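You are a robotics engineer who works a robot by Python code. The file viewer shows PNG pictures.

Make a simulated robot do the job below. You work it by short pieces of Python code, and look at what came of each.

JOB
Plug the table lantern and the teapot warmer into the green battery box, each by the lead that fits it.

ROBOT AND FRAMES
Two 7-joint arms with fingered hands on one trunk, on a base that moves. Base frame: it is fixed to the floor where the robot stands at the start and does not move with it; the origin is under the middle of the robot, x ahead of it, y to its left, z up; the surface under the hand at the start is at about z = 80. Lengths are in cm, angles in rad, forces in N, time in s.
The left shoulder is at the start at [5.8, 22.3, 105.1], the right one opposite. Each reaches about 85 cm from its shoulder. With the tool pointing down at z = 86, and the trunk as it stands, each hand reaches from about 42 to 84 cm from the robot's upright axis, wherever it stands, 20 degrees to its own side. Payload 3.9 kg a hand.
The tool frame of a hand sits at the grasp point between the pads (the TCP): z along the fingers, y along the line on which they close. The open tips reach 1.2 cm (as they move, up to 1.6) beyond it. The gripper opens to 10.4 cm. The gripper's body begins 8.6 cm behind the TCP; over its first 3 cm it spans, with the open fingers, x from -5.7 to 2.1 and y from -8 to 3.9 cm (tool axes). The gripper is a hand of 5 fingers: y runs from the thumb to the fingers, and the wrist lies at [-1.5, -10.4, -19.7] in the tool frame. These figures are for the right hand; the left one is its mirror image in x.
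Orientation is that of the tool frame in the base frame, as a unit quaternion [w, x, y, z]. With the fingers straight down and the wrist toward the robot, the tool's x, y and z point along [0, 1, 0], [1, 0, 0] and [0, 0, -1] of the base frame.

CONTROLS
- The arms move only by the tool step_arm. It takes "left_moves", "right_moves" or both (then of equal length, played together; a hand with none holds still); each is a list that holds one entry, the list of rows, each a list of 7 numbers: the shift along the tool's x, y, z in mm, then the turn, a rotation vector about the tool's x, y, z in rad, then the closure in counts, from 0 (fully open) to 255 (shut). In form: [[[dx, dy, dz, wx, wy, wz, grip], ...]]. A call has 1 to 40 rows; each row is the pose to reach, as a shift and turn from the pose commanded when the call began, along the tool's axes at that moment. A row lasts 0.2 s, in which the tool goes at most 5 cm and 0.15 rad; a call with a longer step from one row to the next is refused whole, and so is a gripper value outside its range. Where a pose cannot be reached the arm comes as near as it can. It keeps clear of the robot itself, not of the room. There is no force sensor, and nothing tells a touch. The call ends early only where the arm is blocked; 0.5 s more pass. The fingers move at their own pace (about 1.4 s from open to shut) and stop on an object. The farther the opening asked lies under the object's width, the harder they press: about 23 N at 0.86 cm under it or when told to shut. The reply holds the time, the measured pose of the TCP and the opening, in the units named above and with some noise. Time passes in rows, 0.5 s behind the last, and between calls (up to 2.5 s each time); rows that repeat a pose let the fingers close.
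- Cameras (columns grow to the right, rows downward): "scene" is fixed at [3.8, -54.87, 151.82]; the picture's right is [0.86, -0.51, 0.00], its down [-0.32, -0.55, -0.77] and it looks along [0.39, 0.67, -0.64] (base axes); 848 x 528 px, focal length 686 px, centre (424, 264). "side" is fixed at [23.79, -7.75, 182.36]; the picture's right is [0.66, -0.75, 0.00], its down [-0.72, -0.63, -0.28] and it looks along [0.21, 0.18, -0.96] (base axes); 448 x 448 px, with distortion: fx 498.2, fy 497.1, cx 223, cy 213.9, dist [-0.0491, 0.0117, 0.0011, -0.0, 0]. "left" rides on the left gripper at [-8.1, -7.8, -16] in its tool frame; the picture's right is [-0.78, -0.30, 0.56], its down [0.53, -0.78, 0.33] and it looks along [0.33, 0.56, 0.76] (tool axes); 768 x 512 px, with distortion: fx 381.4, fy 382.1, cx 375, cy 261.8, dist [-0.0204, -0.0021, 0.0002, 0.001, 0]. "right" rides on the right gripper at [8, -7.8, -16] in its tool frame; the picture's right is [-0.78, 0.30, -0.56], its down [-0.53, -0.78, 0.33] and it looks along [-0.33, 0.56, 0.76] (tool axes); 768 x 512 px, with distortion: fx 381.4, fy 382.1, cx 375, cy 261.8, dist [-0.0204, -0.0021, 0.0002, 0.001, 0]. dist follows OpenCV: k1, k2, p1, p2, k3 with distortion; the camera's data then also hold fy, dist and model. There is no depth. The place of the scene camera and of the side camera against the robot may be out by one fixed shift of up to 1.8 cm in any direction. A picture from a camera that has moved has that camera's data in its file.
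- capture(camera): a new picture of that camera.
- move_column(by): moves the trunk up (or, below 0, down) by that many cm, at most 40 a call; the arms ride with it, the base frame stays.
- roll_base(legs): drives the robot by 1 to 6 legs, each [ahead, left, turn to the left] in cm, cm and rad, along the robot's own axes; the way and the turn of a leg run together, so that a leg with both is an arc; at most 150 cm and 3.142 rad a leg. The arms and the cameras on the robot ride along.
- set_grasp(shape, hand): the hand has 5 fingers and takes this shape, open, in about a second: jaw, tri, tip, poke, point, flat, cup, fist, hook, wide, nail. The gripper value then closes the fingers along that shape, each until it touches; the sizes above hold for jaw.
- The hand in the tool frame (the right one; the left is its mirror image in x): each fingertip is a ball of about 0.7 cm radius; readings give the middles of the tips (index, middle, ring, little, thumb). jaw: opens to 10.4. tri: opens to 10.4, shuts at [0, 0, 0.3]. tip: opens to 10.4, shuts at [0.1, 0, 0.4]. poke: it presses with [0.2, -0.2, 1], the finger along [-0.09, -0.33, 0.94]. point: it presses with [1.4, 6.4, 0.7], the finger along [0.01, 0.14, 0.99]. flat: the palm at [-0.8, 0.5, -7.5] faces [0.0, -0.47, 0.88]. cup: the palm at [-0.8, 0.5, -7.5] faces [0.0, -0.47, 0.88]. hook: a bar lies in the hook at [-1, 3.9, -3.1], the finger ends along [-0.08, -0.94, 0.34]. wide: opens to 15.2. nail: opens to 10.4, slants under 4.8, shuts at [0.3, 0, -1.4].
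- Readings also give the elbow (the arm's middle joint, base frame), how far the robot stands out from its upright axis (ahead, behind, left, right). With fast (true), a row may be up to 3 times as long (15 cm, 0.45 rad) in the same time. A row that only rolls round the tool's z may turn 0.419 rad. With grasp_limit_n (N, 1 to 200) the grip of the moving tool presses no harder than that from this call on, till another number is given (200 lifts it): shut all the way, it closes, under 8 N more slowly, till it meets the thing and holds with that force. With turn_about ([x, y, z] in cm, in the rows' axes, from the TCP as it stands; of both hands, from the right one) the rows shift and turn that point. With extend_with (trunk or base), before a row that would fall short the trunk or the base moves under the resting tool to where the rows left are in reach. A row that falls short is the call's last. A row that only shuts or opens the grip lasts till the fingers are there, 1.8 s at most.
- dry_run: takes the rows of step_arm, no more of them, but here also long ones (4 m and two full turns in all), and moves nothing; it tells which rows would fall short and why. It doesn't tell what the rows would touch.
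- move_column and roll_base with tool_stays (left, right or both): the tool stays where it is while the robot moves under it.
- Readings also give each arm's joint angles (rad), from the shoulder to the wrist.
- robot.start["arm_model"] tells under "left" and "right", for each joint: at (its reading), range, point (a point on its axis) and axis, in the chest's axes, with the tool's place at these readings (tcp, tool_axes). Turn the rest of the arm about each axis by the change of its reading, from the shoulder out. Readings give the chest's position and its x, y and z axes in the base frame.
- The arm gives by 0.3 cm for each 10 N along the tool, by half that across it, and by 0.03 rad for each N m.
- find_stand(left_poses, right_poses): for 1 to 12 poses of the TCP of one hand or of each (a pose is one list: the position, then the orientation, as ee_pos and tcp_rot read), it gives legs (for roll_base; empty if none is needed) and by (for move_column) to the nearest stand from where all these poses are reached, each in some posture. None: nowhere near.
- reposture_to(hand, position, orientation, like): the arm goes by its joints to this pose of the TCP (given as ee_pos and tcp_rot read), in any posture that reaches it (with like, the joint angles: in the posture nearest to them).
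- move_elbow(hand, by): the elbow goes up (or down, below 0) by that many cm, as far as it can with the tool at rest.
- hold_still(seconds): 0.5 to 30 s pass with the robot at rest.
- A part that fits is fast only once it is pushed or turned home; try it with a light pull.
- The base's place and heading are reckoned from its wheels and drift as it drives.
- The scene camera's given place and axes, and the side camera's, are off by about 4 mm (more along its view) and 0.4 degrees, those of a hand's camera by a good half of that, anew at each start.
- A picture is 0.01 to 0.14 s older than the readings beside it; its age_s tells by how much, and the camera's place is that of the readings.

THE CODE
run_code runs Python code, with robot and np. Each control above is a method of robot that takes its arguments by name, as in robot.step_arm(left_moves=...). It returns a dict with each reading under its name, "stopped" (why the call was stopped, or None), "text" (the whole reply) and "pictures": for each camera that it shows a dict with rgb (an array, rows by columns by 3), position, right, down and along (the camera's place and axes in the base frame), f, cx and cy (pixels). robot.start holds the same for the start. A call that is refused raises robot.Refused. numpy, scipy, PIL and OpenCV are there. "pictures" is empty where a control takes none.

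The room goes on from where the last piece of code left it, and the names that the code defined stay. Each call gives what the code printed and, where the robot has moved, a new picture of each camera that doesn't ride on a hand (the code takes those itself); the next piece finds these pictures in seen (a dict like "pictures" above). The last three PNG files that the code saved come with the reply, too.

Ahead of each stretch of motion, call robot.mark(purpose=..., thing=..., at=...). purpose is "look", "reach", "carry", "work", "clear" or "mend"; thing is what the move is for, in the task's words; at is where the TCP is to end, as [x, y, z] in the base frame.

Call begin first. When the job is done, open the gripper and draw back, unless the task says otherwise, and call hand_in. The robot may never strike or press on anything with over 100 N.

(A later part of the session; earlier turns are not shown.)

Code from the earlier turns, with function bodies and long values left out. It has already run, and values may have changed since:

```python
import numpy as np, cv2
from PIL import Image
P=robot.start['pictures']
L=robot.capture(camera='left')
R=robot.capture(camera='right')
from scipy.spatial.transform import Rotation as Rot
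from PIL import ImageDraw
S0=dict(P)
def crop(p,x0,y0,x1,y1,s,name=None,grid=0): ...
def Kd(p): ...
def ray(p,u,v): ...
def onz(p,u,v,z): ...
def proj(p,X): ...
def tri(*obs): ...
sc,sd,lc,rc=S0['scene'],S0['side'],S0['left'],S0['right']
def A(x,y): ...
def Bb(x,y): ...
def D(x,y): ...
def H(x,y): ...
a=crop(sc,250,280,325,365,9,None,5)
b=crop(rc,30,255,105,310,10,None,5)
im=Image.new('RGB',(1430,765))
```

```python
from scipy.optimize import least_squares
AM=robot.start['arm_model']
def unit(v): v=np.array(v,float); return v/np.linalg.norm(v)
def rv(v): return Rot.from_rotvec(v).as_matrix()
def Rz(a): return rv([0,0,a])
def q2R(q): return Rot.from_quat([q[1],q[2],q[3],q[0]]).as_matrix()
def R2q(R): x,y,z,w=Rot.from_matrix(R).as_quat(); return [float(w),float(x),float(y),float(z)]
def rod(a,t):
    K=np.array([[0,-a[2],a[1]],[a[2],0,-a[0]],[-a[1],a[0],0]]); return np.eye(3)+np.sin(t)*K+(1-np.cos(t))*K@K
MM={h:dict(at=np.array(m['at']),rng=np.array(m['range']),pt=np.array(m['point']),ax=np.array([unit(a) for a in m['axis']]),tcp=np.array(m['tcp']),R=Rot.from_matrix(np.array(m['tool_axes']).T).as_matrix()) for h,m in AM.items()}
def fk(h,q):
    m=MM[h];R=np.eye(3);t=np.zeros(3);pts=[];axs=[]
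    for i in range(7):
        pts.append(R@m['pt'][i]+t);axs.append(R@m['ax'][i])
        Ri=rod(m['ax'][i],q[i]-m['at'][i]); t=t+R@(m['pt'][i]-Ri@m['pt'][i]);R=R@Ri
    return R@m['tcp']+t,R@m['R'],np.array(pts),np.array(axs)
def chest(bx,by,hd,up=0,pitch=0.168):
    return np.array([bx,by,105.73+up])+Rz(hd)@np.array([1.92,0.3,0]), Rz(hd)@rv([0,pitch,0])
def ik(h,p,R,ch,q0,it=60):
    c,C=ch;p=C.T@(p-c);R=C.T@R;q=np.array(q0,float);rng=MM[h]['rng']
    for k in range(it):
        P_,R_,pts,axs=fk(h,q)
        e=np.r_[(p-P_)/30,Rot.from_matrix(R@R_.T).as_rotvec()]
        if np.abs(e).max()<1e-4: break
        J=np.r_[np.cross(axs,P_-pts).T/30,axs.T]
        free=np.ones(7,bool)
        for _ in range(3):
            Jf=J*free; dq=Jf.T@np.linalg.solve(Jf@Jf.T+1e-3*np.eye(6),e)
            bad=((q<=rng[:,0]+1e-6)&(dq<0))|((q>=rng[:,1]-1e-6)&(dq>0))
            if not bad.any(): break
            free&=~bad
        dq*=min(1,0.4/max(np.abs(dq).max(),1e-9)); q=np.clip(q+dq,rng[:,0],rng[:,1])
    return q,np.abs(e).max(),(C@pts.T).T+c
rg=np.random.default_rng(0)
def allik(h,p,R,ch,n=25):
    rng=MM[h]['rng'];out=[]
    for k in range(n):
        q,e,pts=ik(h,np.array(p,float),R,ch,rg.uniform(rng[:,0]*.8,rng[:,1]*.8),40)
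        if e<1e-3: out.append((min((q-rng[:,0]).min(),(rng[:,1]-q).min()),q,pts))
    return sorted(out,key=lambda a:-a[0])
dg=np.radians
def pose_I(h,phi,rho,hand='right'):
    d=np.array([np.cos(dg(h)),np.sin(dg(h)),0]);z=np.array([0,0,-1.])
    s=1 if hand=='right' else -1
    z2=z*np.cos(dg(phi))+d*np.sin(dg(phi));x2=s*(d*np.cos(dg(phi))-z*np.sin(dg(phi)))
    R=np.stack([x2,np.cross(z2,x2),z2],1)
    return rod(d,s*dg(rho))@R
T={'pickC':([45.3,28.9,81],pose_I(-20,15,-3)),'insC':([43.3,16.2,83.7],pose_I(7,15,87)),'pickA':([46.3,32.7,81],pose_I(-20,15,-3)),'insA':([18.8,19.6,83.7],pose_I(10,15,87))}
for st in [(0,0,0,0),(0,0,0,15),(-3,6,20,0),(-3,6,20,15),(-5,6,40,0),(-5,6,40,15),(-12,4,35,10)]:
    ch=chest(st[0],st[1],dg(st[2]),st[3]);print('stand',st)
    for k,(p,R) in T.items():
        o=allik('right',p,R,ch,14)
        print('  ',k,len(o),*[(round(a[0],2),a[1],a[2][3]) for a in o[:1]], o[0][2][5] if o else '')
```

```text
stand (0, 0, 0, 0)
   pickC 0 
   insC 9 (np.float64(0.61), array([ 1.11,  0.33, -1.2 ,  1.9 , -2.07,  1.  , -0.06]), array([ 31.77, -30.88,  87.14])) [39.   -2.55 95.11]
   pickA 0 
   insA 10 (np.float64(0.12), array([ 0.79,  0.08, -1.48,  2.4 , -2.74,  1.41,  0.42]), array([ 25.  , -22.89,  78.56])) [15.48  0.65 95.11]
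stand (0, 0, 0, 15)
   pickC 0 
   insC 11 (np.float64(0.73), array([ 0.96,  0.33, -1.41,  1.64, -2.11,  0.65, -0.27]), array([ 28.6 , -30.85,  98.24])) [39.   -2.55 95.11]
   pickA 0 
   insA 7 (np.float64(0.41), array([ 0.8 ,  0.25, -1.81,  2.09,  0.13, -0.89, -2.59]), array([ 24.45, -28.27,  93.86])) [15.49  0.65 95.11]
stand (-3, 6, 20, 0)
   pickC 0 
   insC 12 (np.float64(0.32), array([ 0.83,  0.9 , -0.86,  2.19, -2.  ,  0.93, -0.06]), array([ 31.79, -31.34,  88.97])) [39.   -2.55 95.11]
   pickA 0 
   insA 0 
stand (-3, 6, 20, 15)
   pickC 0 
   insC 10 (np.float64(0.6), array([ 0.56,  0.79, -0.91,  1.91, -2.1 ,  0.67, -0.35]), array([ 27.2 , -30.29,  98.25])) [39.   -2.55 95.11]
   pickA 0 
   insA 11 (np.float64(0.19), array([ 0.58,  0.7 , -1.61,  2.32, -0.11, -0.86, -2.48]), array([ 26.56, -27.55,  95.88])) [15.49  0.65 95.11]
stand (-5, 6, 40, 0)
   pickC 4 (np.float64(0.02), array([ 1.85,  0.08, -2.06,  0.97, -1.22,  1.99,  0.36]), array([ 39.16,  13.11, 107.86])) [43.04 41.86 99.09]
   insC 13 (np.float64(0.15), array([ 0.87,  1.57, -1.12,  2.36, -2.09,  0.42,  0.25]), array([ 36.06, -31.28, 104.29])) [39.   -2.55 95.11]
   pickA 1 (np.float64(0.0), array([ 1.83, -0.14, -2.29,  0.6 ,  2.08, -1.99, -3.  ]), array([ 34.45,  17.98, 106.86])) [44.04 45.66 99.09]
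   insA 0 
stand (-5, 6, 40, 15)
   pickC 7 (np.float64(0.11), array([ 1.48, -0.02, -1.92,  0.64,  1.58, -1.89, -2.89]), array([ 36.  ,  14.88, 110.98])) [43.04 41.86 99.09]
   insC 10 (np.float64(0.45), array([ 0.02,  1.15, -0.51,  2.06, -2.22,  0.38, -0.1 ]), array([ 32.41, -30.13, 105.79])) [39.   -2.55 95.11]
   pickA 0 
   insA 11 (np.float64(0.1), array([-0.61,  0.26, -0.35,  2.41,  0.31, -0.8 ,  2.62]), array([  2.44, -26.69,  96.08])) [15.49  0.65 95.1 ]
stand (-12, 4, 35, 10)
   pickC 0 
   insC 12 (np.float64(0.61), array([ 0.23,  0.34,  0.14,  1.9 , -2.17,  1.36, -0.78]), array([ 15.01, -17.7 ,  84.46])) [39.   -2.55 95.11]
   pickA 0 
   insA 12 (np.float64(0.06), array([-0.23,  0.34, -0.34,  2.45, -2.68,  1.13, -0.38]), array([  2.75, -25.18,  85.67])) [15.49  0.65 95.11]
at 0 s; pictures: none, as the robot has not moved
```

```python
LOG=[]
def show(r,hs=('left','right')):
    global ST
    ST=r;LOG.append({k:v for k,v in r.items() if k not in('pictures',)})
    print('t',r.get('clock'),'stopped',r.get('stopped'))
    for h in hs:
        print(h,r[h+'_ee_pos'],r[h+'_tcp_rot'],'open',r[h+'_opening'],'\n  tips',r[h+'_fingertips'],'\n  q',r[h+'_joint angles'],'elbow',r[h+'_elbow'])
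def cap(c): return robot.capture(camera=c)['pictures'][c]
robot.mark(purpose='reach',thing='small plug of the white lead',at=[45.2,28.5,81.2])
r=robot.set_grasp(shape='tip',hand='left');show(r,('left',));print(r['text'])
l1=cap('left');s1=cap('scene');d1=cap('side')
crop(l1,0,100,512,512,3,'a.png',50)
crop(s1,260,0,400,90,10,'b.png',10)
crop(d1,0,0,120,110,9,'c.png',10)
print(proj(d1,l1['position']),proj(d1,rc['position']))
```

```text
t 0.9 stopped None
left [42.49, 42.73, 107.76] [0.0, 0.707, 0.707, -0.001] open 10.32 
  tips [[-0.02, 5.83, 0.31], [0.87, -0.28, -4.13], [2.45, -0.83, -5.02], [3.65, -0.94, -5.6], [-0.03, -5.9, 0.23]] 
  q [1.344, 1.178, -0.19, 1.868, 1.332, -2.012, 0.386] elbow [18.62, 52.31, 101.9]
clock: 0.9
left_ee_pos: [42.49, 42.73, 107.76]
left_tcp_rot: [0.0, 0.707, 0.707, -0.001]
left_opening: 10.32
left_shape: tip
left_fingertips: [[-0.02, 5.83, 0.31], [0.87, -0.28, -4.13], [2.45, -0.83, -5.02], [3.65, -0.94, -5.6], [-0.03, -5.9, 0.23]]
left_joint angles: [1.344, 1.178, -0.19, 1.868, 1.332, -2.012, 0.386]
left_elbow: [18.62, 52.31, 101.9]
right_ee_pos: [43.55, -1.06, 110.13]
right_tcp_rot: [0.0, 0.707, 0.707, -0.001]
right_opening: 10.36
right_shape: jaw
right_fingertips: [[0.56, 5.87, 0.25], [-1.07, 5.88, 0.39], [-2.84, 5.94, 0.02], [-4.26, 5.69, -1.91], [-0.01, -5.89, 0.22]]
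right_joint angles: [2.103, 0.297, -1.127, 1.82, -1.759, 1.976, -1.717]
right_elbow: [35.65, -29.98, 117.45]
trunk travel left (down, up): [-17.5, 21.6]
robot x, y, heading: [-0.0, 0.02, -0.003]
stands out: [51.3, 42.4, 60.0, 36.7]
chest position: [1.91, 0.32, 105.73]
chest axes: [[0.9858, -0.0003, -0.168], [0.0, 1.0, -0.0018], [0.168, 0.0018, 0.9858]]
[[38.95 76.29]] [[196.7  192.78]]
at 1 s; pictures: scene, side, a.png, b.png, c.png
```

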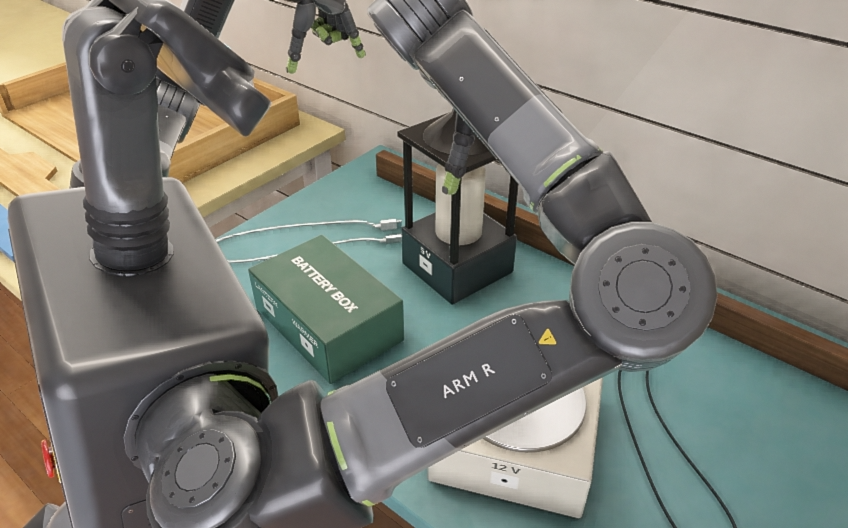

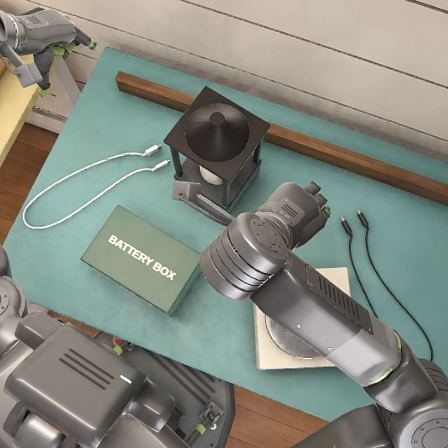

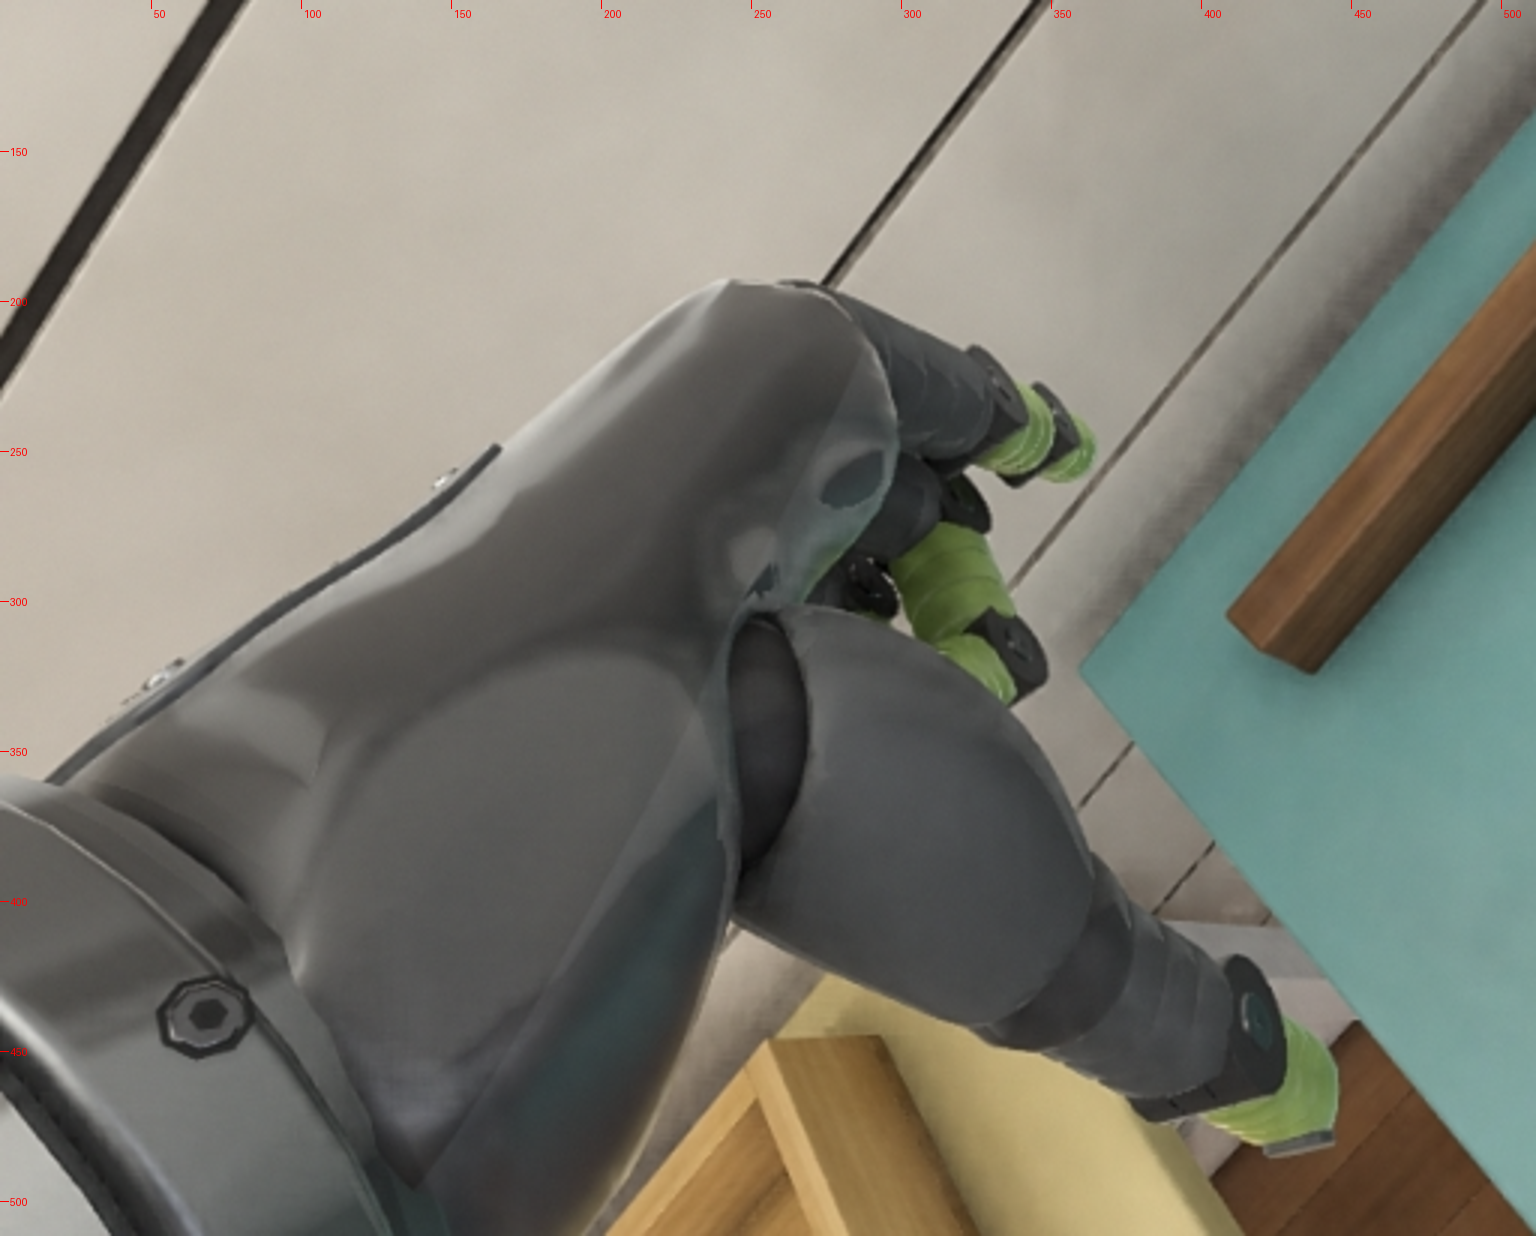

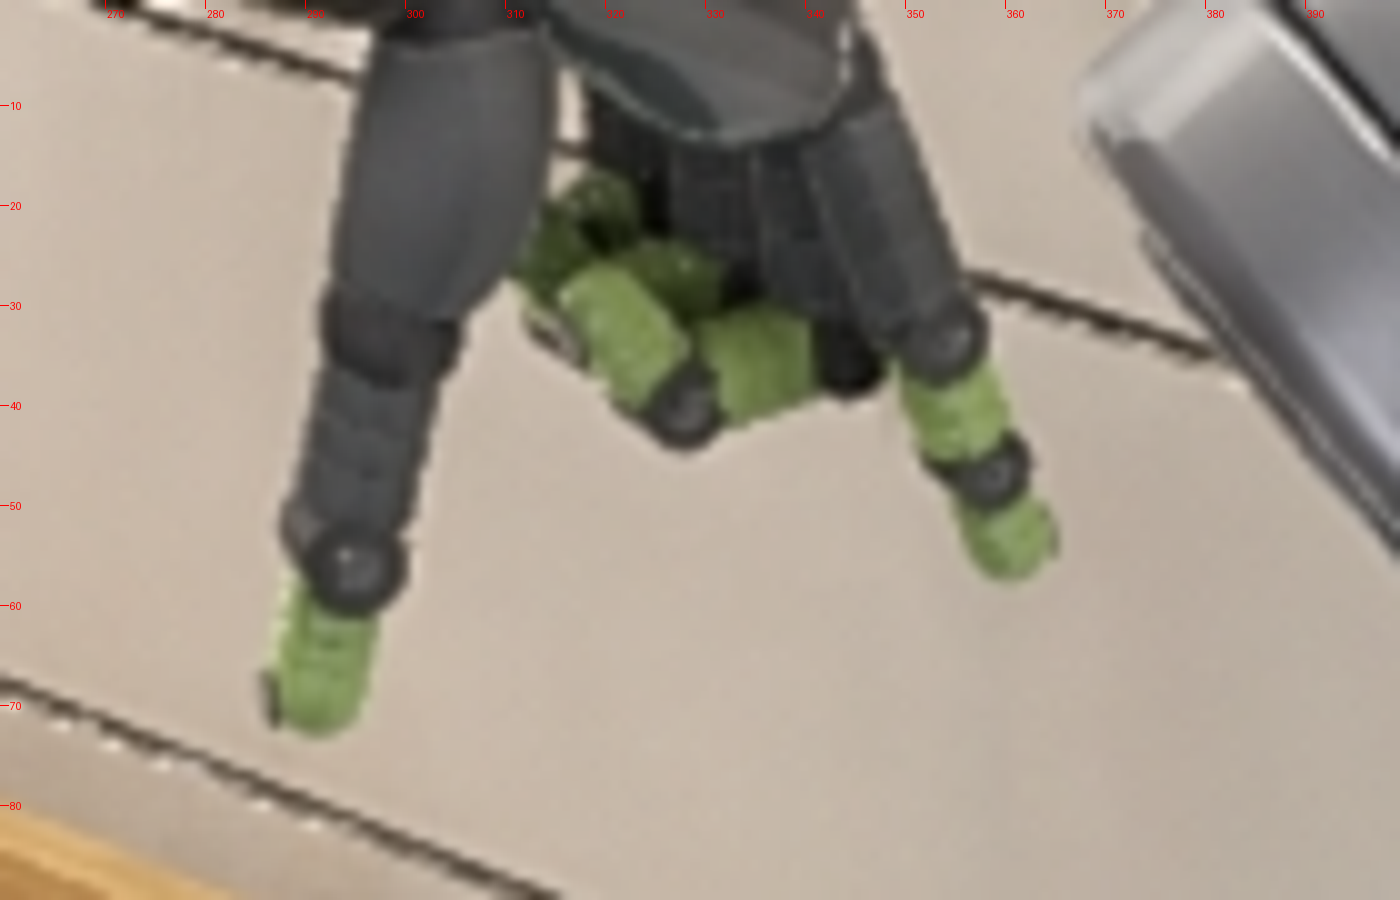

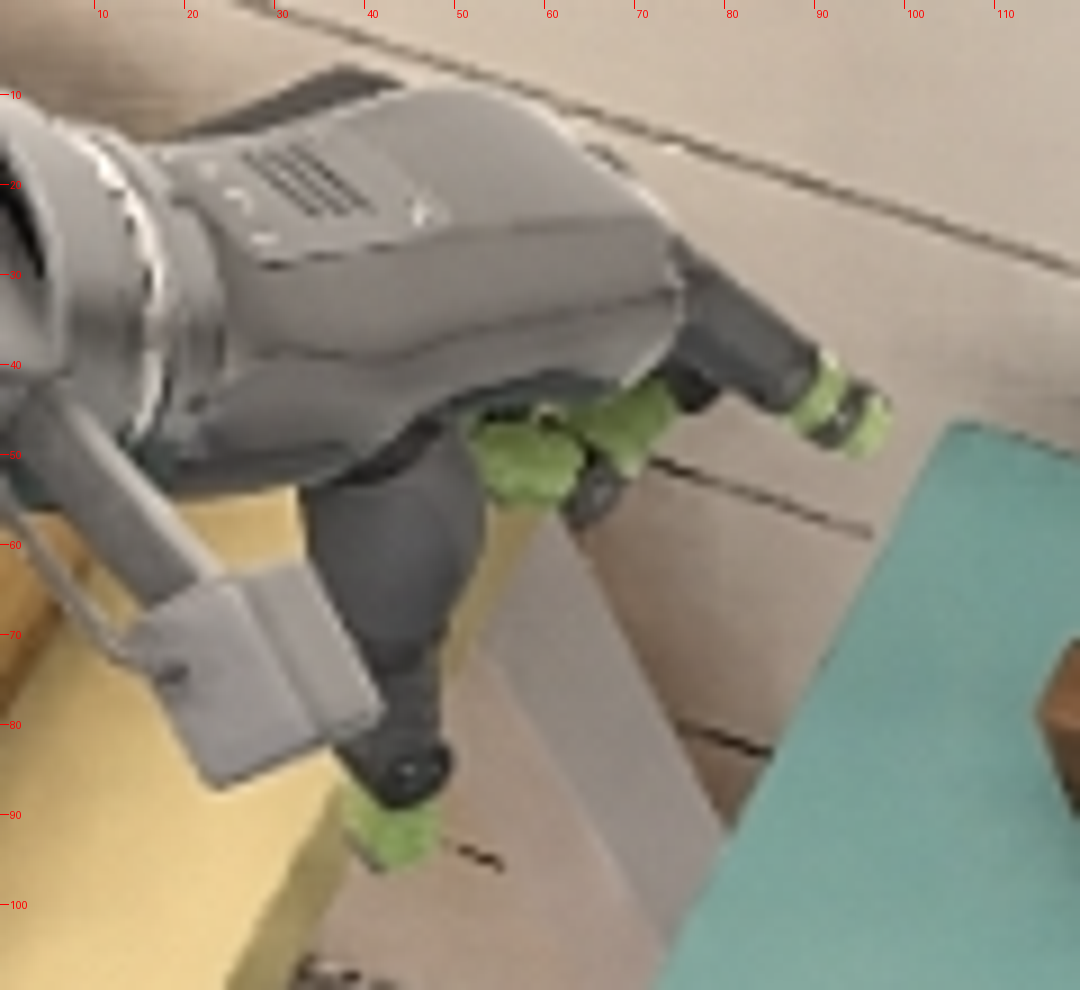

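```python
def adj(p,d):
    q=dict(p);q['position']=np.array(p['position'])+d[:3];Rm=rv(d[3:6])
    for k in('right','down','along'): q[k]=Rm@unit(p[k])
    return q
def corner(b,i,j,z): # b=(fx,fy,heading,width,depth): front-face centre; i=0 front,1 back; j=+1 left,-1 right
    d=np.array([np.cos(b[2]),np.sin(b[2])]);l=np.array([-d[1],d[0]])
    return np.r_[np.array(b[:2])+d*b[4]*i+l*b[3]/2*j,z]
def unpack(x):
    return dict(sc=adj(sc,x[0:6]),sd=adj(sd,x[6:12]),lc=adj(lc,x[12:18]),rc=adj(rc,x[18:24])),x[24],x[25:31],x[31:37],x[37:43],x[43:].reshape(-1,3)
RL0=q2R(robot.start['left_tcp_rot']);pL0=np.array(robot.start['left_ee_pos']);RR0=q2R(robot.start['right_tcp_rot']);pR0=np.array(robot.start['right_ee_pos'])
free=[[('sd',D(320,141)),('lc',H(720,648)),('sc',(381,145))],
 [('sd',D(345,238)),('lc',H(818,612)),('sc',(376,156))],
 [('sd',D(651,355)),('rc',H(212,42))],
 [('sd',D(680,543)),('rc',H(330,460))],
 [('sd',D(492,423)),('lc',H(1527,215)),('sc',(397.5,132))],
 [('sd',D(811,376)),('rc',H(503,184))],
 [('sd',D(617,259)),('lc',H(1133,32))],
 [('sc',(401,220)),('lc',(583.5,276)),('sd',(160.5,144.5))],
 [('sc',(380,221)),('lc',(593,309.5)),('sd',(145,151))],
 [('sc',(385.3,237)),('lc',(638,299.5)),('sd',(155.5,166))],
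 [('rc',(331.5,281)),('sd',D(1026,651))],[('rc',(349,267)),('sd',D(1075,631))],
 [('sc',A(977,373)),('rc',(61.7,284.2))]]
def res(x):
    C,z0,bb,ll,ww,F=unpack(x);r=[]
    def o(c,X,uv,s=0.7): r.extend((proj(C[c],X)[0]-np.array(uv))/s)
    zb=z0+bb[5];zl=z0+ll[5];zw=z0+ww[5]
    o('sc',corner(bb,0,1,zb),A(93,398));o('sd',corner(bb,0,1,zb),D(243,777));o('sc',corner(bb,1,1,zb),A(458,224));o('sd',corner(bb,1,1,zb),D(355,615))
    o('sc',corner(bb,1,-1,zb),A(862,551));o('rc',corner(bb,1,-1,zb),H(192,846),1.5);o('sc',corner(bb,0,-1,zb),A(478,768));o('sd',corner(bb,0,-1,zb),D(503,938))
    o('sc',corner(bb,0,-1,z0),A(503,967));o('sc',corner(bb,1,-1,z0),A(868,748))
    o('sc',corner(ll,0,-1,z0),A(1112,572));o('rc',corner(ll,0,-1,z0),H(268,637),1.5);o('sc',corner(ll,0,-1,zl),A(1118,388));o('rc',corner(ll,0,-1,zl),H(274,598),1.5)
    o('sc',corner(ll,0,1,z0),A(866,368));o('lc',corner(ll,0,1,z0),H(1417,540),1.5);o('sc',corner(ll,0,1,zl),A(862,190));o('lc',corner(ll,0,1,zl),H(1438,483),1.5)
    o('lc',corner(ll,1,1,z0),H(1209,376),1.5);o('lc',corner(ll,1,1,zl),H(1198,305),1.5);o('rc',corner(ll,1,-1,zl),H(398,392),1.5);o('sc',corner(ll,1,-1,z0),A(1417,406));o('sc',corner(ll,1,-1,zl),A(1430,222))
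    o('rc',corner(ww,1,-1,zw),H(750,722),1.5);o('sd',corner(ww,1,-1,zw),D(1043,801));o('rc',corner(ww,1,1,zw),H(447,833),2);o('rc',corner(ww,1,1,z0),H(418,843),2)
    o('sc',corner(ww,0,1,z0),Bb(93,557));o('sc',corner(ww,0,-1,z0),Bb(857,745));o('sc',corner(ww,0,-1,zw),Bb(905,556));o('sd',corner(ww,0,1,zw),D(779,1107))
    for X,ob in zip(F,free):
        for c,uv in ob:o(c,X,uv,1.0)
    tl=np.array(robot.start['left_fingertips']);tr=np.array(robot.start['right_fingertips'])
    o('sc',pL0+RL0@tl[4],(291.3,68.3));o('sc',pL0+RL0@tl[0],(362.2,54));o('sd',pL0+RL0@tl[4],(43,90.5));o('sc',pR0+RR0@tr[4],(450,188.5),1.5)
    r.extend(x[0:3]/1.2);r.extend(x[3:6]/.006);r.extend(x[6:9]/1.2);r.extend(x[9:12]/.006)
    for k in(12,18): r.extend(x[k:k+3]/.2);r.extend(x[k+3:k+6]/.004)
    return np.array(r)
cams=dict(sc=sc,sd=sd,lc=lc,rc=rc)
F0=np.array([tri(*[(cams[c],*uv) for c,uv in ob])[0] for ob in free])
x0=np.r_[np.zeros(24),80,[21.7,15,.17,20,12.8,7.5],[45.4,16.3,.12,12.5,12.5,7],[34,-21.4,.79,18,18,7],F0.ravel()]
so=least_squares(res,x0,loss='soft_l1')
C0,Z0,BOX,LAN,WAR,F0=unpack(so.x);DSC=so.x[0:6].copy();DSD=so.x[6:12].copy()
print(np.sqrt(np.mean(so.fun**2)),np.abs(so.fun).max());
with np.printoptions(precision=3): print(so.x[:24].reshape(4,6));print(Z0,BOX,LAN,WAR)
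print(F0)
def onplane(p,u,v,P0,n):
    o,r=ray(p,u,v);return o+r*((np.array(P0)-o)@n)/(r@n)
def face(b): return np.r_[b[:2],80],np.array([np.cos(b[2]),np.sin(b[2]),0])
print('sockets',onplane(C0['sc'],268,306,*face(BOX)),onplane(C0['sc'],306,344.3,*face(BOX)),onplane(C0['sc'],*A(977,373),*face(LAN)),onplane(C0['sc'],*Bb(471,553),*face(WAR)))
print('A plate',[onplane(C0['sc'],*q,*face(BOX)) for q in [(261.5,295),(272.7,306),(274.5,317),(263.3,306.5),(265,302),(270.8,310.5)]])
# hand joints in the tool frame
s1c=adj(s1,DSC)
for nm,uv,xx in [('mPIP',(344,35.5),0.3),('mDIP',(328,40.5),0.2),('iPIP',(353.5,33),-1.2),('iDIP',(359,47),-1.0),('tIP',(295,56),-0.9),('tMCP',(299,32),0),('knuckle',(346,4),-1.5)]:
    X=onplane(s1c,*uv,pL0+RL0@[xx,0,0],RL0[:,0]);print(nm,RL0.T@(X-pL0))
```

```text
1.0977790465012265 11.336980531093161
[[-0.154  1.059 -1.163  0.005  0.001 -0.001]
 [ 0.25   0.096 -1.563 -0.001 -0.004 -0.001]
 [ 0.01  -0.122 -0.104 -0.003  0.002  0.001]
 [ 0.084 -0.103  0.097  0.    -0.001 -0.001]]
80.19695721053618 [21.764 14.776  0.179 19.487 12.577  7.647] [44.989 16.368  0.133 12.408 12.676  7.198] [ 33.261 -20.559   0.764  17.748  17.801   7.3  ]
[[ 59.27  59.45  79.51]
 [ 54.18  50.36  83.25]
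 [ 51.08  17.18 109.18]
 [ 45.19   9.77 105.1 ]
 [ 44.06  22.84 103.81]
 [ 57.8   11.2  104.72]
 [ 56.56  24.57 103.85]
 [ 48.81  31.51  81.53]
 [ 45.32  32.68  81.92]
 [ 44.37  28.87  81.32]
 [ 62.02  -7.88  80.76]
 [ 65.61  -9.52  80.7 ]
 [ 44.75  16.44  84.02]]
sockets [20.8  20.12 83.64] [22.56 10.38 83.52] [44.94 16.73 83.74] [ 33.19 -20.49  83.92]
A plate [array([20.53, 21.59, 84.74]), array([21.08, 18.55, 84.76]), array([21.06, 18.66, 82.53]), array([20.5 , 21.79, 82.35]), array([20.66, 20.87, 83.88]), array([20.91, 19.47, 83.22])]
mPIP [ 0.3   3.37 -2.93]
mDIP [ 0.2   0.6  -2.72]
iPIP [-1.2   4.33 -3.62]
iDIP [-1.    5.2  -1.17]
tIP [-0.9  -5.38 -1.89]
tMCP [-0.   -3.97 -4.98]
knuckle [-1.5   3.3  -8.27]
at 1 s; pictures: none, as the robot has not moved
```

```python
def pose_P(h,th,rho=0,hand='left'):
    # plug points to the little-finger side, fingers lean forward by th
    d=np.array([np.cos(dg(h)),np.sin(dg(h)),0]);z=np.array([0,0,-1.])
    s=1 if hand=='left' else -1
    z2=z*np.cos(dg(th))+d*np.sin(dg(th));x2=s*(d*np.cos(dg(th))-z*np.sin(dg(th)))
    return rod(d,dg(rho))@np.stack([x2,np.cross(z2,x2),z2],1)
TL={'pickC':([45.0,28.2,81],pose_P(-20,30)),'insC':([43.0,16.2,84.2],pose_P(7.6,30)),'pickA':([46,32.4,81],pose_P(-18,30)),'insA':([18.8,19.7,84],pose_P(10.3,30)),'preA':([15.8,19.2,85],pose_P(10.3,30))}
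qL=np.array(ST['left_joint angles'])
for st in [(0,0,0,0),(-10,0,0,10),(-14,0,0,10),(-14,0,0,18),(-18,0,0,8),(-14,-3,0,12),(-16,-3,-10,12)]:
    ch=chest(st[0],st[1],dg(st[2]),st[3]);print('stand',st)
    for k,(p,R) in TL.items():
        o=allik('left',p,R,ch,16)
        q,e,pts=ik('left',np.array(p),R,ch,qL)
        print('  ',k,len(o),*[f'{a[0]:.2f} {a[1]} el {a[2][3]}' for a in o[:1]],'| near',q,round(e,3),pts[3])
f=robot.find_stand(left_poses=[list(map(float,p))+R2q(R) for p,R in TL.values()]);print(f)
```

```text
stand (0, 0, 0, 0)
   pickC 15 0.61 [ 1.    1.34 -0.93  1.9   2.06 -1.04 -1.79] el [ 13.19  53.96 100.04] | near [ 0.47  0.86 -0.02  1.9   1.65 -1.58 -1.62] 0.0 [14.08 47.29 85.47]
   insC 13 0.15 [ 1.34  1.19 -1.26  2.36 -1.99  0.87  2.76] el [ 18.86  52.11 100.43] | near [ 0.68  0.88 -0.45  2.36  1.11 -1.3  -0.6 ] 0.0 [17.92 47.17 87.42]
   pickA 12 0.72 [ 1.64  1.41 -1.67  1.8  -0.87  0.98  1.16] el [ 12.83  54.45 104.37] | near [ 0.47  0.89  0.04  1.8   1.67 -1.61 -1.7 ] 0.0 [13.73 47.92 86.13]
   insA 0 | near [-0.19  0.17  1.01  2.51  1.71 -2.01 -1.45] 0.285 [-4.47 29.59 74.81]
   preA 0 | near [-0.41  0.02  1.27  2.51  1.92 -2.01 -1.7 ] 0.333 [-11.68  24.96  77.46]
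stand (-10, 0, 0, 10)
   pickC 10 0.82 [ 0.91  0.91 -0.79  1.38 -1.29  1.19  1.16] el [ 11.    47.53 100.59] | near [ 0.72  0.72 -0.35  1.38  1.55 -1.44 -1.95] 0.0 [10.59 43.45 94.85]
   insC 12 0.61 [ 0.59  0.58 -0.41  1.91 -2.18  1.23  2.11] el [ 8.94 39.63 90.56] | near [ 0.7   0.73 -0.62  1.91  1.04 -1.06 -0.91] 0.0 [10.   43.46 94.44]
   pickA 11 0.78 [ 0.94  0.94 -0.8   1.26  1.9  -1.22 -2.07] el [ 11.05  47.98 101.45] | near [ 0.75  0.74 -0.31  1.26  1.56 -1.47 -2.03] 0.0 [10.96 44.   95.72]
   insA 0 | near [-0.19  0.04  0.37  2.51  0.92 -1.69 -1.54] 0.077 [-14.12  24.58  83.94]
   preA 0 | near [-0.07 -0.3   0.65  2.51  0.87 -2.01 -1.85] 0.115 [-10.13  13.92  84.02]
stand (-14, 0, 0, 10)
   pickC 11 0.77 [ 1.03  0.81 -0.85  1.17 -1.29  1.24  1.09] el [ 10.58  45.12 100.83] | near [ 0.87  0.65 -0.43  1.17  1.54 -1.45 -2.02] 0.0 [10.35 41.68 96.23]
   insC 11 0.77 [ 1.57  0.89 -1.76  1.75  1.34 -0.47 -0.68] el [ 13.52  46.62 111.22] | near [ 0.8   0.66 -0.64  1.75  1.08 -1.07 -1.  ] 0.0 [ 8.65 41.71 94.73]
   pickA 12 0.92 [ 1.37  0.9  -1.47  1.04 -0.82  1.08  0.88] el [ 12.11  46.95 107.49] | near [ 0.92  0.67 -0.4   1.04  1.55 -1.48 -2.11] 0.0 [10.96 42.13 97.34]
   insA 0 | near [-0.17  0.48  0.11  2.51  0.91 -1.36 -1.14] 0.024 [-15.95  37.92  87.28]
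   preA 0 | near [-0.14  0.12  0.31  2.51  0.92 -1.67 -1.42] 0.084 [-16.41  27.19  83.74]
stand (-14, 0, 0, 18)
   pickC 10 0.35 [ 1.54 -0.06  2.17  0.97  1.98  1.55 -0.07] el [ 23.66  22.25 115.71] | near [ 0.83  0.57 -0.44  0.97  1.51 -1.36 -2.22] 0.0 [ 10.46  39.42 102.29]
   insC 8 0.90 [ 0.7   0.62 -0.68  1.61  1.05 -0.9  -1.13] el [  6.88  40.46 100.34] | near [ 0.72  0.64 -0.72  1.61  1.07 -0.88 -1.11] 0.0 [  7.13  40.93 100.89]
   pickA 8 0.63 [ 1.07  0.74 -1.05  0.81  2.05 -1.17 -2.37] el [ 12.37  43.14 108.32] | near [ 0.9   0.58 -0.41  0.81  1.52 -1.4  -2.32] 0.0 [ 11.64  39.68 103.64]
   insA 6 0.15 [ 1.04  1.31 -1.8   2.36 -0.02 -0.5   0.27] el [ -0.54  53.54 116.2 ] | near [-0.31  0.48  0.01  2.36  0.81 -1.09 -1.28] 0.0 [-19.89  37.54  96.46]
   preA 10 0.06 [ 1.59  1.23 -2.49  2.45 -0.39 -0.61  0.69] el [  3.49  52.88 119.93] | near [-0.42  0.36  0.08  2.45  0.8  -1.16 -1.37] 0.0 [-23.49  34.08  96.53]
stand (-18, 0, 0, 8)
   pickC 10 0.82 [ 1.32  0.77 -1.24  0.96 -1.03  1.18  0.98] el [ 10.75  43.79 103.74] | near [ 1.05  0.58 -0.48  0.96  1.52 -1.48 -2.09] 0.0 [10.33 39.62 96.76]
   insC 12 0.92 [ 1.07  0.72 -0.93  1.6   1.25 -0.93 -0.98] el [ 8.64 42.87 98.32] | near [ 0.92  0.6  -0.66  1.6   1.12 -1.1  -1.06] 0.0 [ 7.8  40.06 94.15]
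   pickA 8 0.75 [ 1.39  0.76 -1.35  0.79 -0.91  1.23  0.86] el [ 11.44  43.56 104.99] | near [ 1.11  0.59 -0.46  0.79  1.51 -1.51 -2.19] 0.0 [11.22 39.86 98.35]
   insA 10 0.04 [ 2.07  1.29 -2.48  2.48 -2.7   0.49 -2.96] el [ -2.1   53.56 115.06] | near [ 0.03  0.73 -0.05  2.48  0.94 -1.26 -0.89] 0.0 [-13.75  44.36  88.81]
   preA 0 | near [-0.02  0.54  0.08  2.51  0.97 -1.44 -1.02] 0.047 [-15.56  39.48  85.33]
stand (-14, -3, 0, 12)
   pickC 12 0.90 [ 1.43  0.9  -1.66  1.06 -0.68  1.02  0.78] el [ 12.61  43.77 110.3 ] | near [ 0.87  0.65 -0.4   1.06  1.54 -1.47 -2.14] 0.0 [10.31 38.76 98.29]
   insC 14 0.81 [ 0.96  0.86 -0.97  1.7   1.26 -0.8  -1.  ] el [  8.62  43.23 102.21] | near [ 0.74  0.7  -0.6   1.7   1.14 -1.02 -1.1 ] 0.0 [ 7.04 39.81 96.53]
   pickA 11 0.81 [ 1.47  0.87 -1.76  0.89 -0.56  1.09  0.68] el [ 13.31  43.3  110.84] | near [ 0.94  0.66 -0.39  0.89  1.54 -1.5  -2.24] 0.0 [11.39 39.01 99.69]
   insA 11 0.04 [-0.22  1.4  -0.28  2.48 -2.47  0.53  2.72] el [ -8.88  51.6  110.76] | near [-0.27  0.47  0.22  2.48  0.98 -1.31 -1.26] 0.0 [-18.7   34.76  90.09]
   preA 0 | near [-0.27  0.21  0.37  2.51  1.   -1.54 -1.46] 0.032 [-19.99  27.01  87.46]
stand (-16, -3, -10, 12)
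   pickC 13 0.99 [ 1.28  1.12 -1.5   1.13 -0.71  1.01  0.79] el [ 12.64  43.87 110.34] | near [ 0.67  0.8  -0.17  1.13  1.56 -1.48 -2.14] 0.0 [10.32 38.68 97.93]
   insC 16 0.74 [ 1.17  1.16 -1.34  1.77  1.39 -0.53 -0.89] el [ 11.12  44.77 109.72] | near [ 0.54  0.87 -0.39  1.77  1.18 -0.98 -1.08] 0.0 [ 7.25 40.54 97.58]
   pickA 6 0.68 [ 1.01  1.06 -0.98  0.97  2.17 -1.21 -2.32] el [ 11.83  43.14 106.49] | near [ 0.74  0.81 -0.15  0.97  1.55 -1.52 -2.23] 0.0 [11.41 38.84 99.11]
   insA 12 0.02 [ 1.72 -0.25  2.34  2.5  -0.82 -1.96  2.48] el [ 23.94   5.98 115.07] | near [-0.38  0.28  0.5   2.5   1.03 -1.39 -1.38] 0.0 [-19.13  30.65  89.62]
   preA 0 | near [-0.25 -0.03  0.69  2.51  1.04 -1.7  -1.62] 0.032 [-18.19  20.72  86.63]
{'stopped': None, 'text': 'legs: [[7.5, 0.0, 0.0]]\nby: 20.0', 'legs': [[7.5, 0.0, 0.0]], 'by': 20.0, 'pictures': {}}
at 1 s; pictures: scene, side
```

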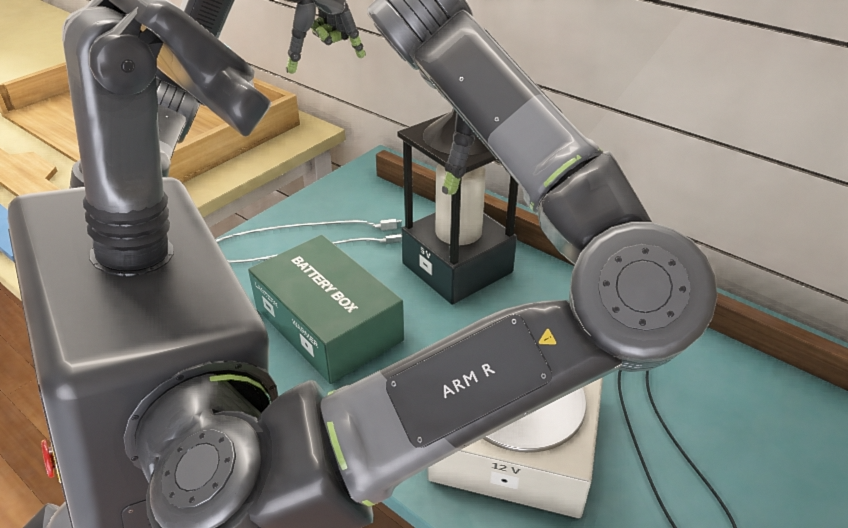

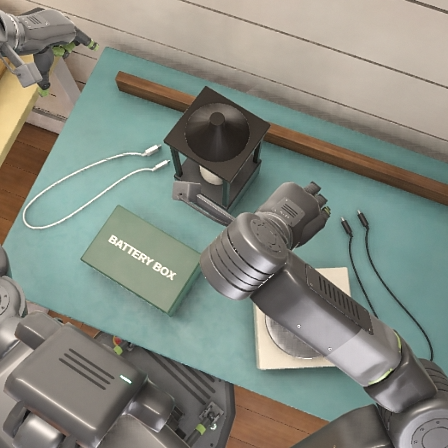

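```python
from scipy.interpolate import PchipInterpolator
from scipy.spatial.transform import Slerp
def meas(h,r=None):
    r=r or ST; return np.array(r[h+'_ee_pos'],float),q2R(r[h+'_tcp_rot'])
CMD={};GR={'left':0,'right':0}
def sync(*hs):
    for h in hs or('left','right'): CMD[h]=meas(h)
sync()
def cnt(op): return float(np.clip(255*(1-op/10.33),0,255))
def handsph(h,op=2.0):
    y=op/2+.7;S=[]
    def cap_(a,b,r0,r1,n=4):
        for t in np.linspace(0,1,n): S.append(np.r_[np.array(a)*(1-t)+np.array(b)*t,r0*(1-t)+r1*t])
    cap_((-.9,2.4,-8),(-.4,2+.42*y,-3.7),1.3,.85);cap_((-.4,2+.42*y,-3.7),(0,y,.3),.85,.7)
    cap_((-.3,-3,-10),(0,-1.6-.42*y,-5),1.9,1.2);cap_((0,-1.6-.42*y,-5),(0,-y,.25),1.0,.7)
    for m,p_,d_ in [((1,2.7,-8),(1,3.4,-3),(.9,.6,-2.7)),((2.8,2,-8.3),(2.7,2.6,-3.7),(2.5,0,-3.5)),((4.6,.8,-9),(4.3,1.6,-4.9),(3.9,-.4,-4.5))]:
        cap_(m,p_,1.2,.85);cap_(p_,d_,.85,.8,3)
    for x in(-.7,1.7,4.1): cap_((x,1.8-(x>3)*1.5,-9.3),(x*.7+.5,-4.5,-13),1.75,2.2)
    cap_((1.5,-6.2,-14.1),(1.5,-10.4,-19.7),3.8,5.3)
    S.append([-8.55,-8.55,-17,2.2]);cap_((-8,-9,-17.5),(-2,-8,-16.5),1,1)
    S=np.array(S)
    if h=='right':S[:,0]*=-1
    return S
def obst():
    O=[]
    def bx(n,b,z0,z1,grow=0,off=(0,0),size=None):
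        d=np.array([np.cos(b[2]),np.sin(b[2])]);l=np.array([-d[1],d[0]]);c=np.array(b[:2])+d*(b[4]/2+off[0])+l*off[1]
        hs=size or (b[4]/2+grow,b[3]/2+grow);O.append((n,np.r_[c,(z0+z1)/2],Rz(b[2]),np.r_[hs,(z1-z0)/2]))
    bx('box',BOX,80,87.8);bx('lbase',LAN,80,87.4);bx('roof',LAN,103.5,105.2,.4);bx('cone',LAN,105,109.4,size=(3.5,3.5));bx('candle',LAN,87,103,size=(3.5,3.5))
    for i in(-1,1):
        for j in(-1,1): bx('post',LAN,87,104,off=(5.6*i,5.6*j),size=(.5,.5))
    bx('warmer',WAR,80,88.3)
    O.append(('table',np.r_[(Rz(dg(20.6))@[46,-38,0])[:2],78],Rz(dg(20.6)),np.array([30,74.5,2.1])))
    O.append(('strip',np.r_[(Rz(dg(20.6))@[69,-38,0])[:2],81.5],Rz(dg(20.6)),np.array([1.5,66,1.8])))
    O.append(('wall',np.r_[(Rz(dg(20.6))@[88,0,0])[:2],100],Rz(dg(20.6)),np.array([10,200,100])))
    O.append(('yellow',np.r_[(Rz(dg(20.6))@[0,75,0])[:2],80],Rz(dg(20.6)),np.array([76,30,6])))
    return O
def clear(h,p,R,op=2,arm=None):
    S=handsph(h,op);Cn=S[:,:3]@R.T+p;rad=S[:,3]
    if arm is not None:
        ts=np.linspace(0,1,7)[:,None];Cn=np.r_[Cn,arm[5]*(1-ts)+arm[3]*ts];rad=np.r_[rad,np.linspace(5.3,6.5,7)]
    out={}
    for n,c,Ro,hs in obst():
        q=np.abs((Cn-c)@Ro)-hs;d=np.linalg.norm(np.maximum(q,0),axis=1)+np.minimum(q.max(1),0)-rad
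        out[n]=min(out.get(n,99),d.min())
    return out
def traj(h,wps,v=4.0,w=0.13,nmin=2,n=None):
    p0,R0=CMD[h];W=[(p0,R0,GR[h])]
    for wp in wps: W.append((np.array(wp[0],float),wp[1] if len(wp)>1 and wp[1] is not None else W[-1][1],wp[2] if len(wp)>2 else W[-1][2]))
    c=[max(np.linalg.norm(b[0]-a[0])/v,Rot.from_matrix(b[1]@a[1].T).magnitude()/w,1e-3) for a,b in zip(W,W[1:])]
    s=np.r_[0,np.cumsum(c)]
    pi=PchipInterpolator(s,np.array([a[0] for a in W])) ;sl=Slerp(s,Rot.from_matrix([a[1] for a in W]))
    n=n or max(nmin,int(np.ceil(s[-1]+ (2 if s[-1]>2 else 0))))
    vv=np.minimum(np.minimum(np.arange(1,n+1),np.arange(n,0,-1)),3.).astype(float);t=np.minimum(np.cumsum(vv)/vv.sum()*s[-1],s[-1])
    return [(pi(x),sl(x).as_matrix(),float(np.interp(x,s,[a[2] for a in W]))) for x in t]
def rows(h,T_):
    p0,R0=CMD[h]
    return [[*map(float,10*R0.T@(p-p0)),*map(float,Rot.from_matrix(R0.T@R).as_rotvec()),int(round(g))] for p,R,g in T_]
def curchest(): return np.array(ST['chest position']),Rot.from_matrix(np.array(ST['chest axes']).T).as_matrix()
def check(h,T_,dry=True):
    q=np.array(ST[h+'_joint angles']);mn={}
    for i,(p,R,g) in enumerate(T_):
        q,e,pts=ik(h,p,R,curchest(),q)
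        for k,d in clear(h,p,R,10.33*(1-g/255),pts).items():
            if d<mn.get(k,(99,))[0]:mn[k]=(round(float(d),1),i)
    print(h,len(T_),'rows; clear',{k:v for k,v in mn.items() if v[0]<6},'q',q,'e',round(e,3),'elbow',pts[3])
    if dry: print(robot.dry_run(**{h+'_moves':[rows(h,T_)]})['text'][:600])
def run(quiet=False,**kw):
    a={k:v for k,v in kw.items() if k not in('left','right')};hs=[h for h in('left','right') if h in kw]
    n=max(len(kw[h]) for h in hs)
    for h in hs: a[h+'_moves']=[rows(h,kw[h]+[kw[h][-1]]*(n-len(kw[h])))]
    r=robot.step_arm(**a);show(r,() if quiet else hs)
    for h in hs:
        p,R,g=kw[h][-1];CMD[h]=(np.array(p),R);GR[h]=g;pm,Rm=meas(h)
        print(h,'err',pm-p,'rot',np.round(Rot.from_matrix(Rm@R.T).as_rotvec()*1000),'mrad open',r[h+'_opening'])
    return r
PIC=[]
def snap(*cs):
    o=[]
    for c in cs:
        ps=[cap(c) for _ in range(3)];p=dict(ps[0]);p['rgb']=np.mean([q['rgb'] for q in ps],0).round().astype(np.uint8);p['cam']=c;p['st']=LOG[-1];p['id']=len(PIC)
        PIC.append(p);o.append(p)
    return o if len(o)>1 else o[0]
robot.mark(purpose='reach',thing='small plug of the white lead',at=[45.2,28.5,81.2])
r=robot.move_column(by=14,tool_stays='both');show(r);print(r['chest position'],r['chest axes'],r['trunk travel left (down, up)'],r['stands out']);sync()
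Ta=traj('left',[([43.5,30.5,88],pose_P(-20,30),cnt(3.4))]);check('left',Ta)
```

```text
t 3.6 stopped None
left [42.47, 42.47, 107.71] [0.0, 0.707, 0.707, -0.001] open 10.39 
  tips [[-0.1, 5.74, 0.14], [0.9, -0.38, -4.67], [2.43, -0.73, -5.47], [3.56, -0.85, -6.19], [-0.01, -6.03, 0.21]] 
  q [0.482, 1.237, 0.023, 1.979, 1.203, -1.548, 0.377] elbow [8.33, 53.46, 111.74]
right [43.56, -1.21, 110.09] [-0.001, 0.707, 0.707, -0.002] open 10.36 
  tips [[0.56, 5.87, 0.25], [-1.07, 5.88, 0.39], [-2.84, 5.94, 0.02], [-4.26, 5.69, -1.91], [-0.01, -5.89, 0.22]] 
  q [1.719, 0.38, -1.377, 1.965, -2.021, 1.737, -1.642] elbow [32.76, -32.62, 124.36]
[-2.31, 0.17, 120.13] [[0.9997, 0.0, -0.0231], [0.0, 1.0, -0.0017], [0.0231, 0.0017, 0.9997]] [-31.5, 7.6] [51.3, 35.8, 60.8, 38.7]
left 18 rows; clear {'lbase': (5.1, 17), 'post': (4.8, 17)} q [ 0.31  0.88 -0.17  1.67  1.65 -1.43 -1.88] e 0.0 elbow [  9.49  47.33 100.42]
every row is in reach
left fingertips at the last pose, as now bent (base frame): [[41.6, 25.0, 88.0], [42.1, 31.3, 92.7], [43.1, 31.4, 94.2], [43.7, 31.2, 95.4], [45.6, 36.1, 88.1]]
at 4 s; pictures: scene, side
```

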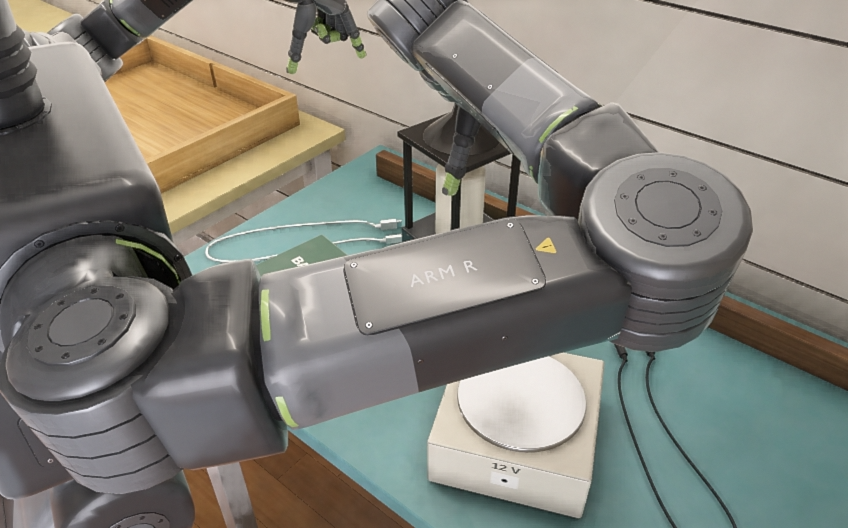

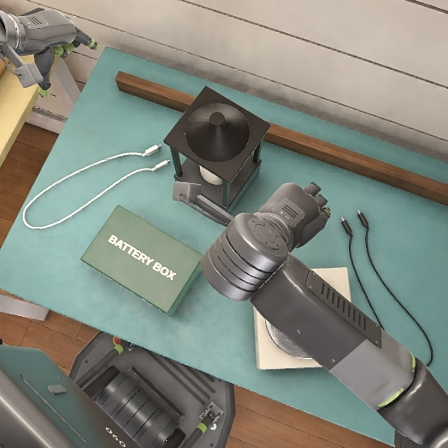

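```python
run(left=Ta)
l2,s2,d2=snap('left','scene','side')
def tips(h,st=None):
    st=st or ST;p,R=meas(h,st);return np.array(st[h+'_fingertips'])@R.T+p
print(tips('left'))
Image.fromarray(l2['rgb']).resize((1536,1024),Image.BICUBIC).save('a.png')
print(proj(l2,F0[7:10]),proj(l2,tips('left')[[0,4]]))
```

```text
t 8.5 stopped None
left [43.42, 30.53, 88.25] [0.046, 0.951, -0.168, 0.255] open 3.3 
  tips [[-0.02, 2.45, 0.46], [0.92, -0.48, -4.7], [2.43, -0.73, -5.47], [3.66, -0.77, -6.16], [0.04, -2.54, 0.26]] 
  q [0.305, 0.881, -0.155, 1.689, 1.648, -1.436, -1.868] elbow [9.61, 47.53, 100.46]
left err [-0.08  0.03  0.25] rot [-2. -0. -1.] mrad open 3.3
[[42.78 28.15 87.85]
 [42.13 31.52 92.78]
 [43.08 31.44 94.2 ]
 [43.77 31.24 95.41]
 [44.45 32.86 88.04]]
[[457.14 400.06]
 [486.19 374.23]
 [461.21 318.29]] [[373.72 293.34]
 [401.65 379.93]]
at 9 s; pictures: scene, side, a.png
```

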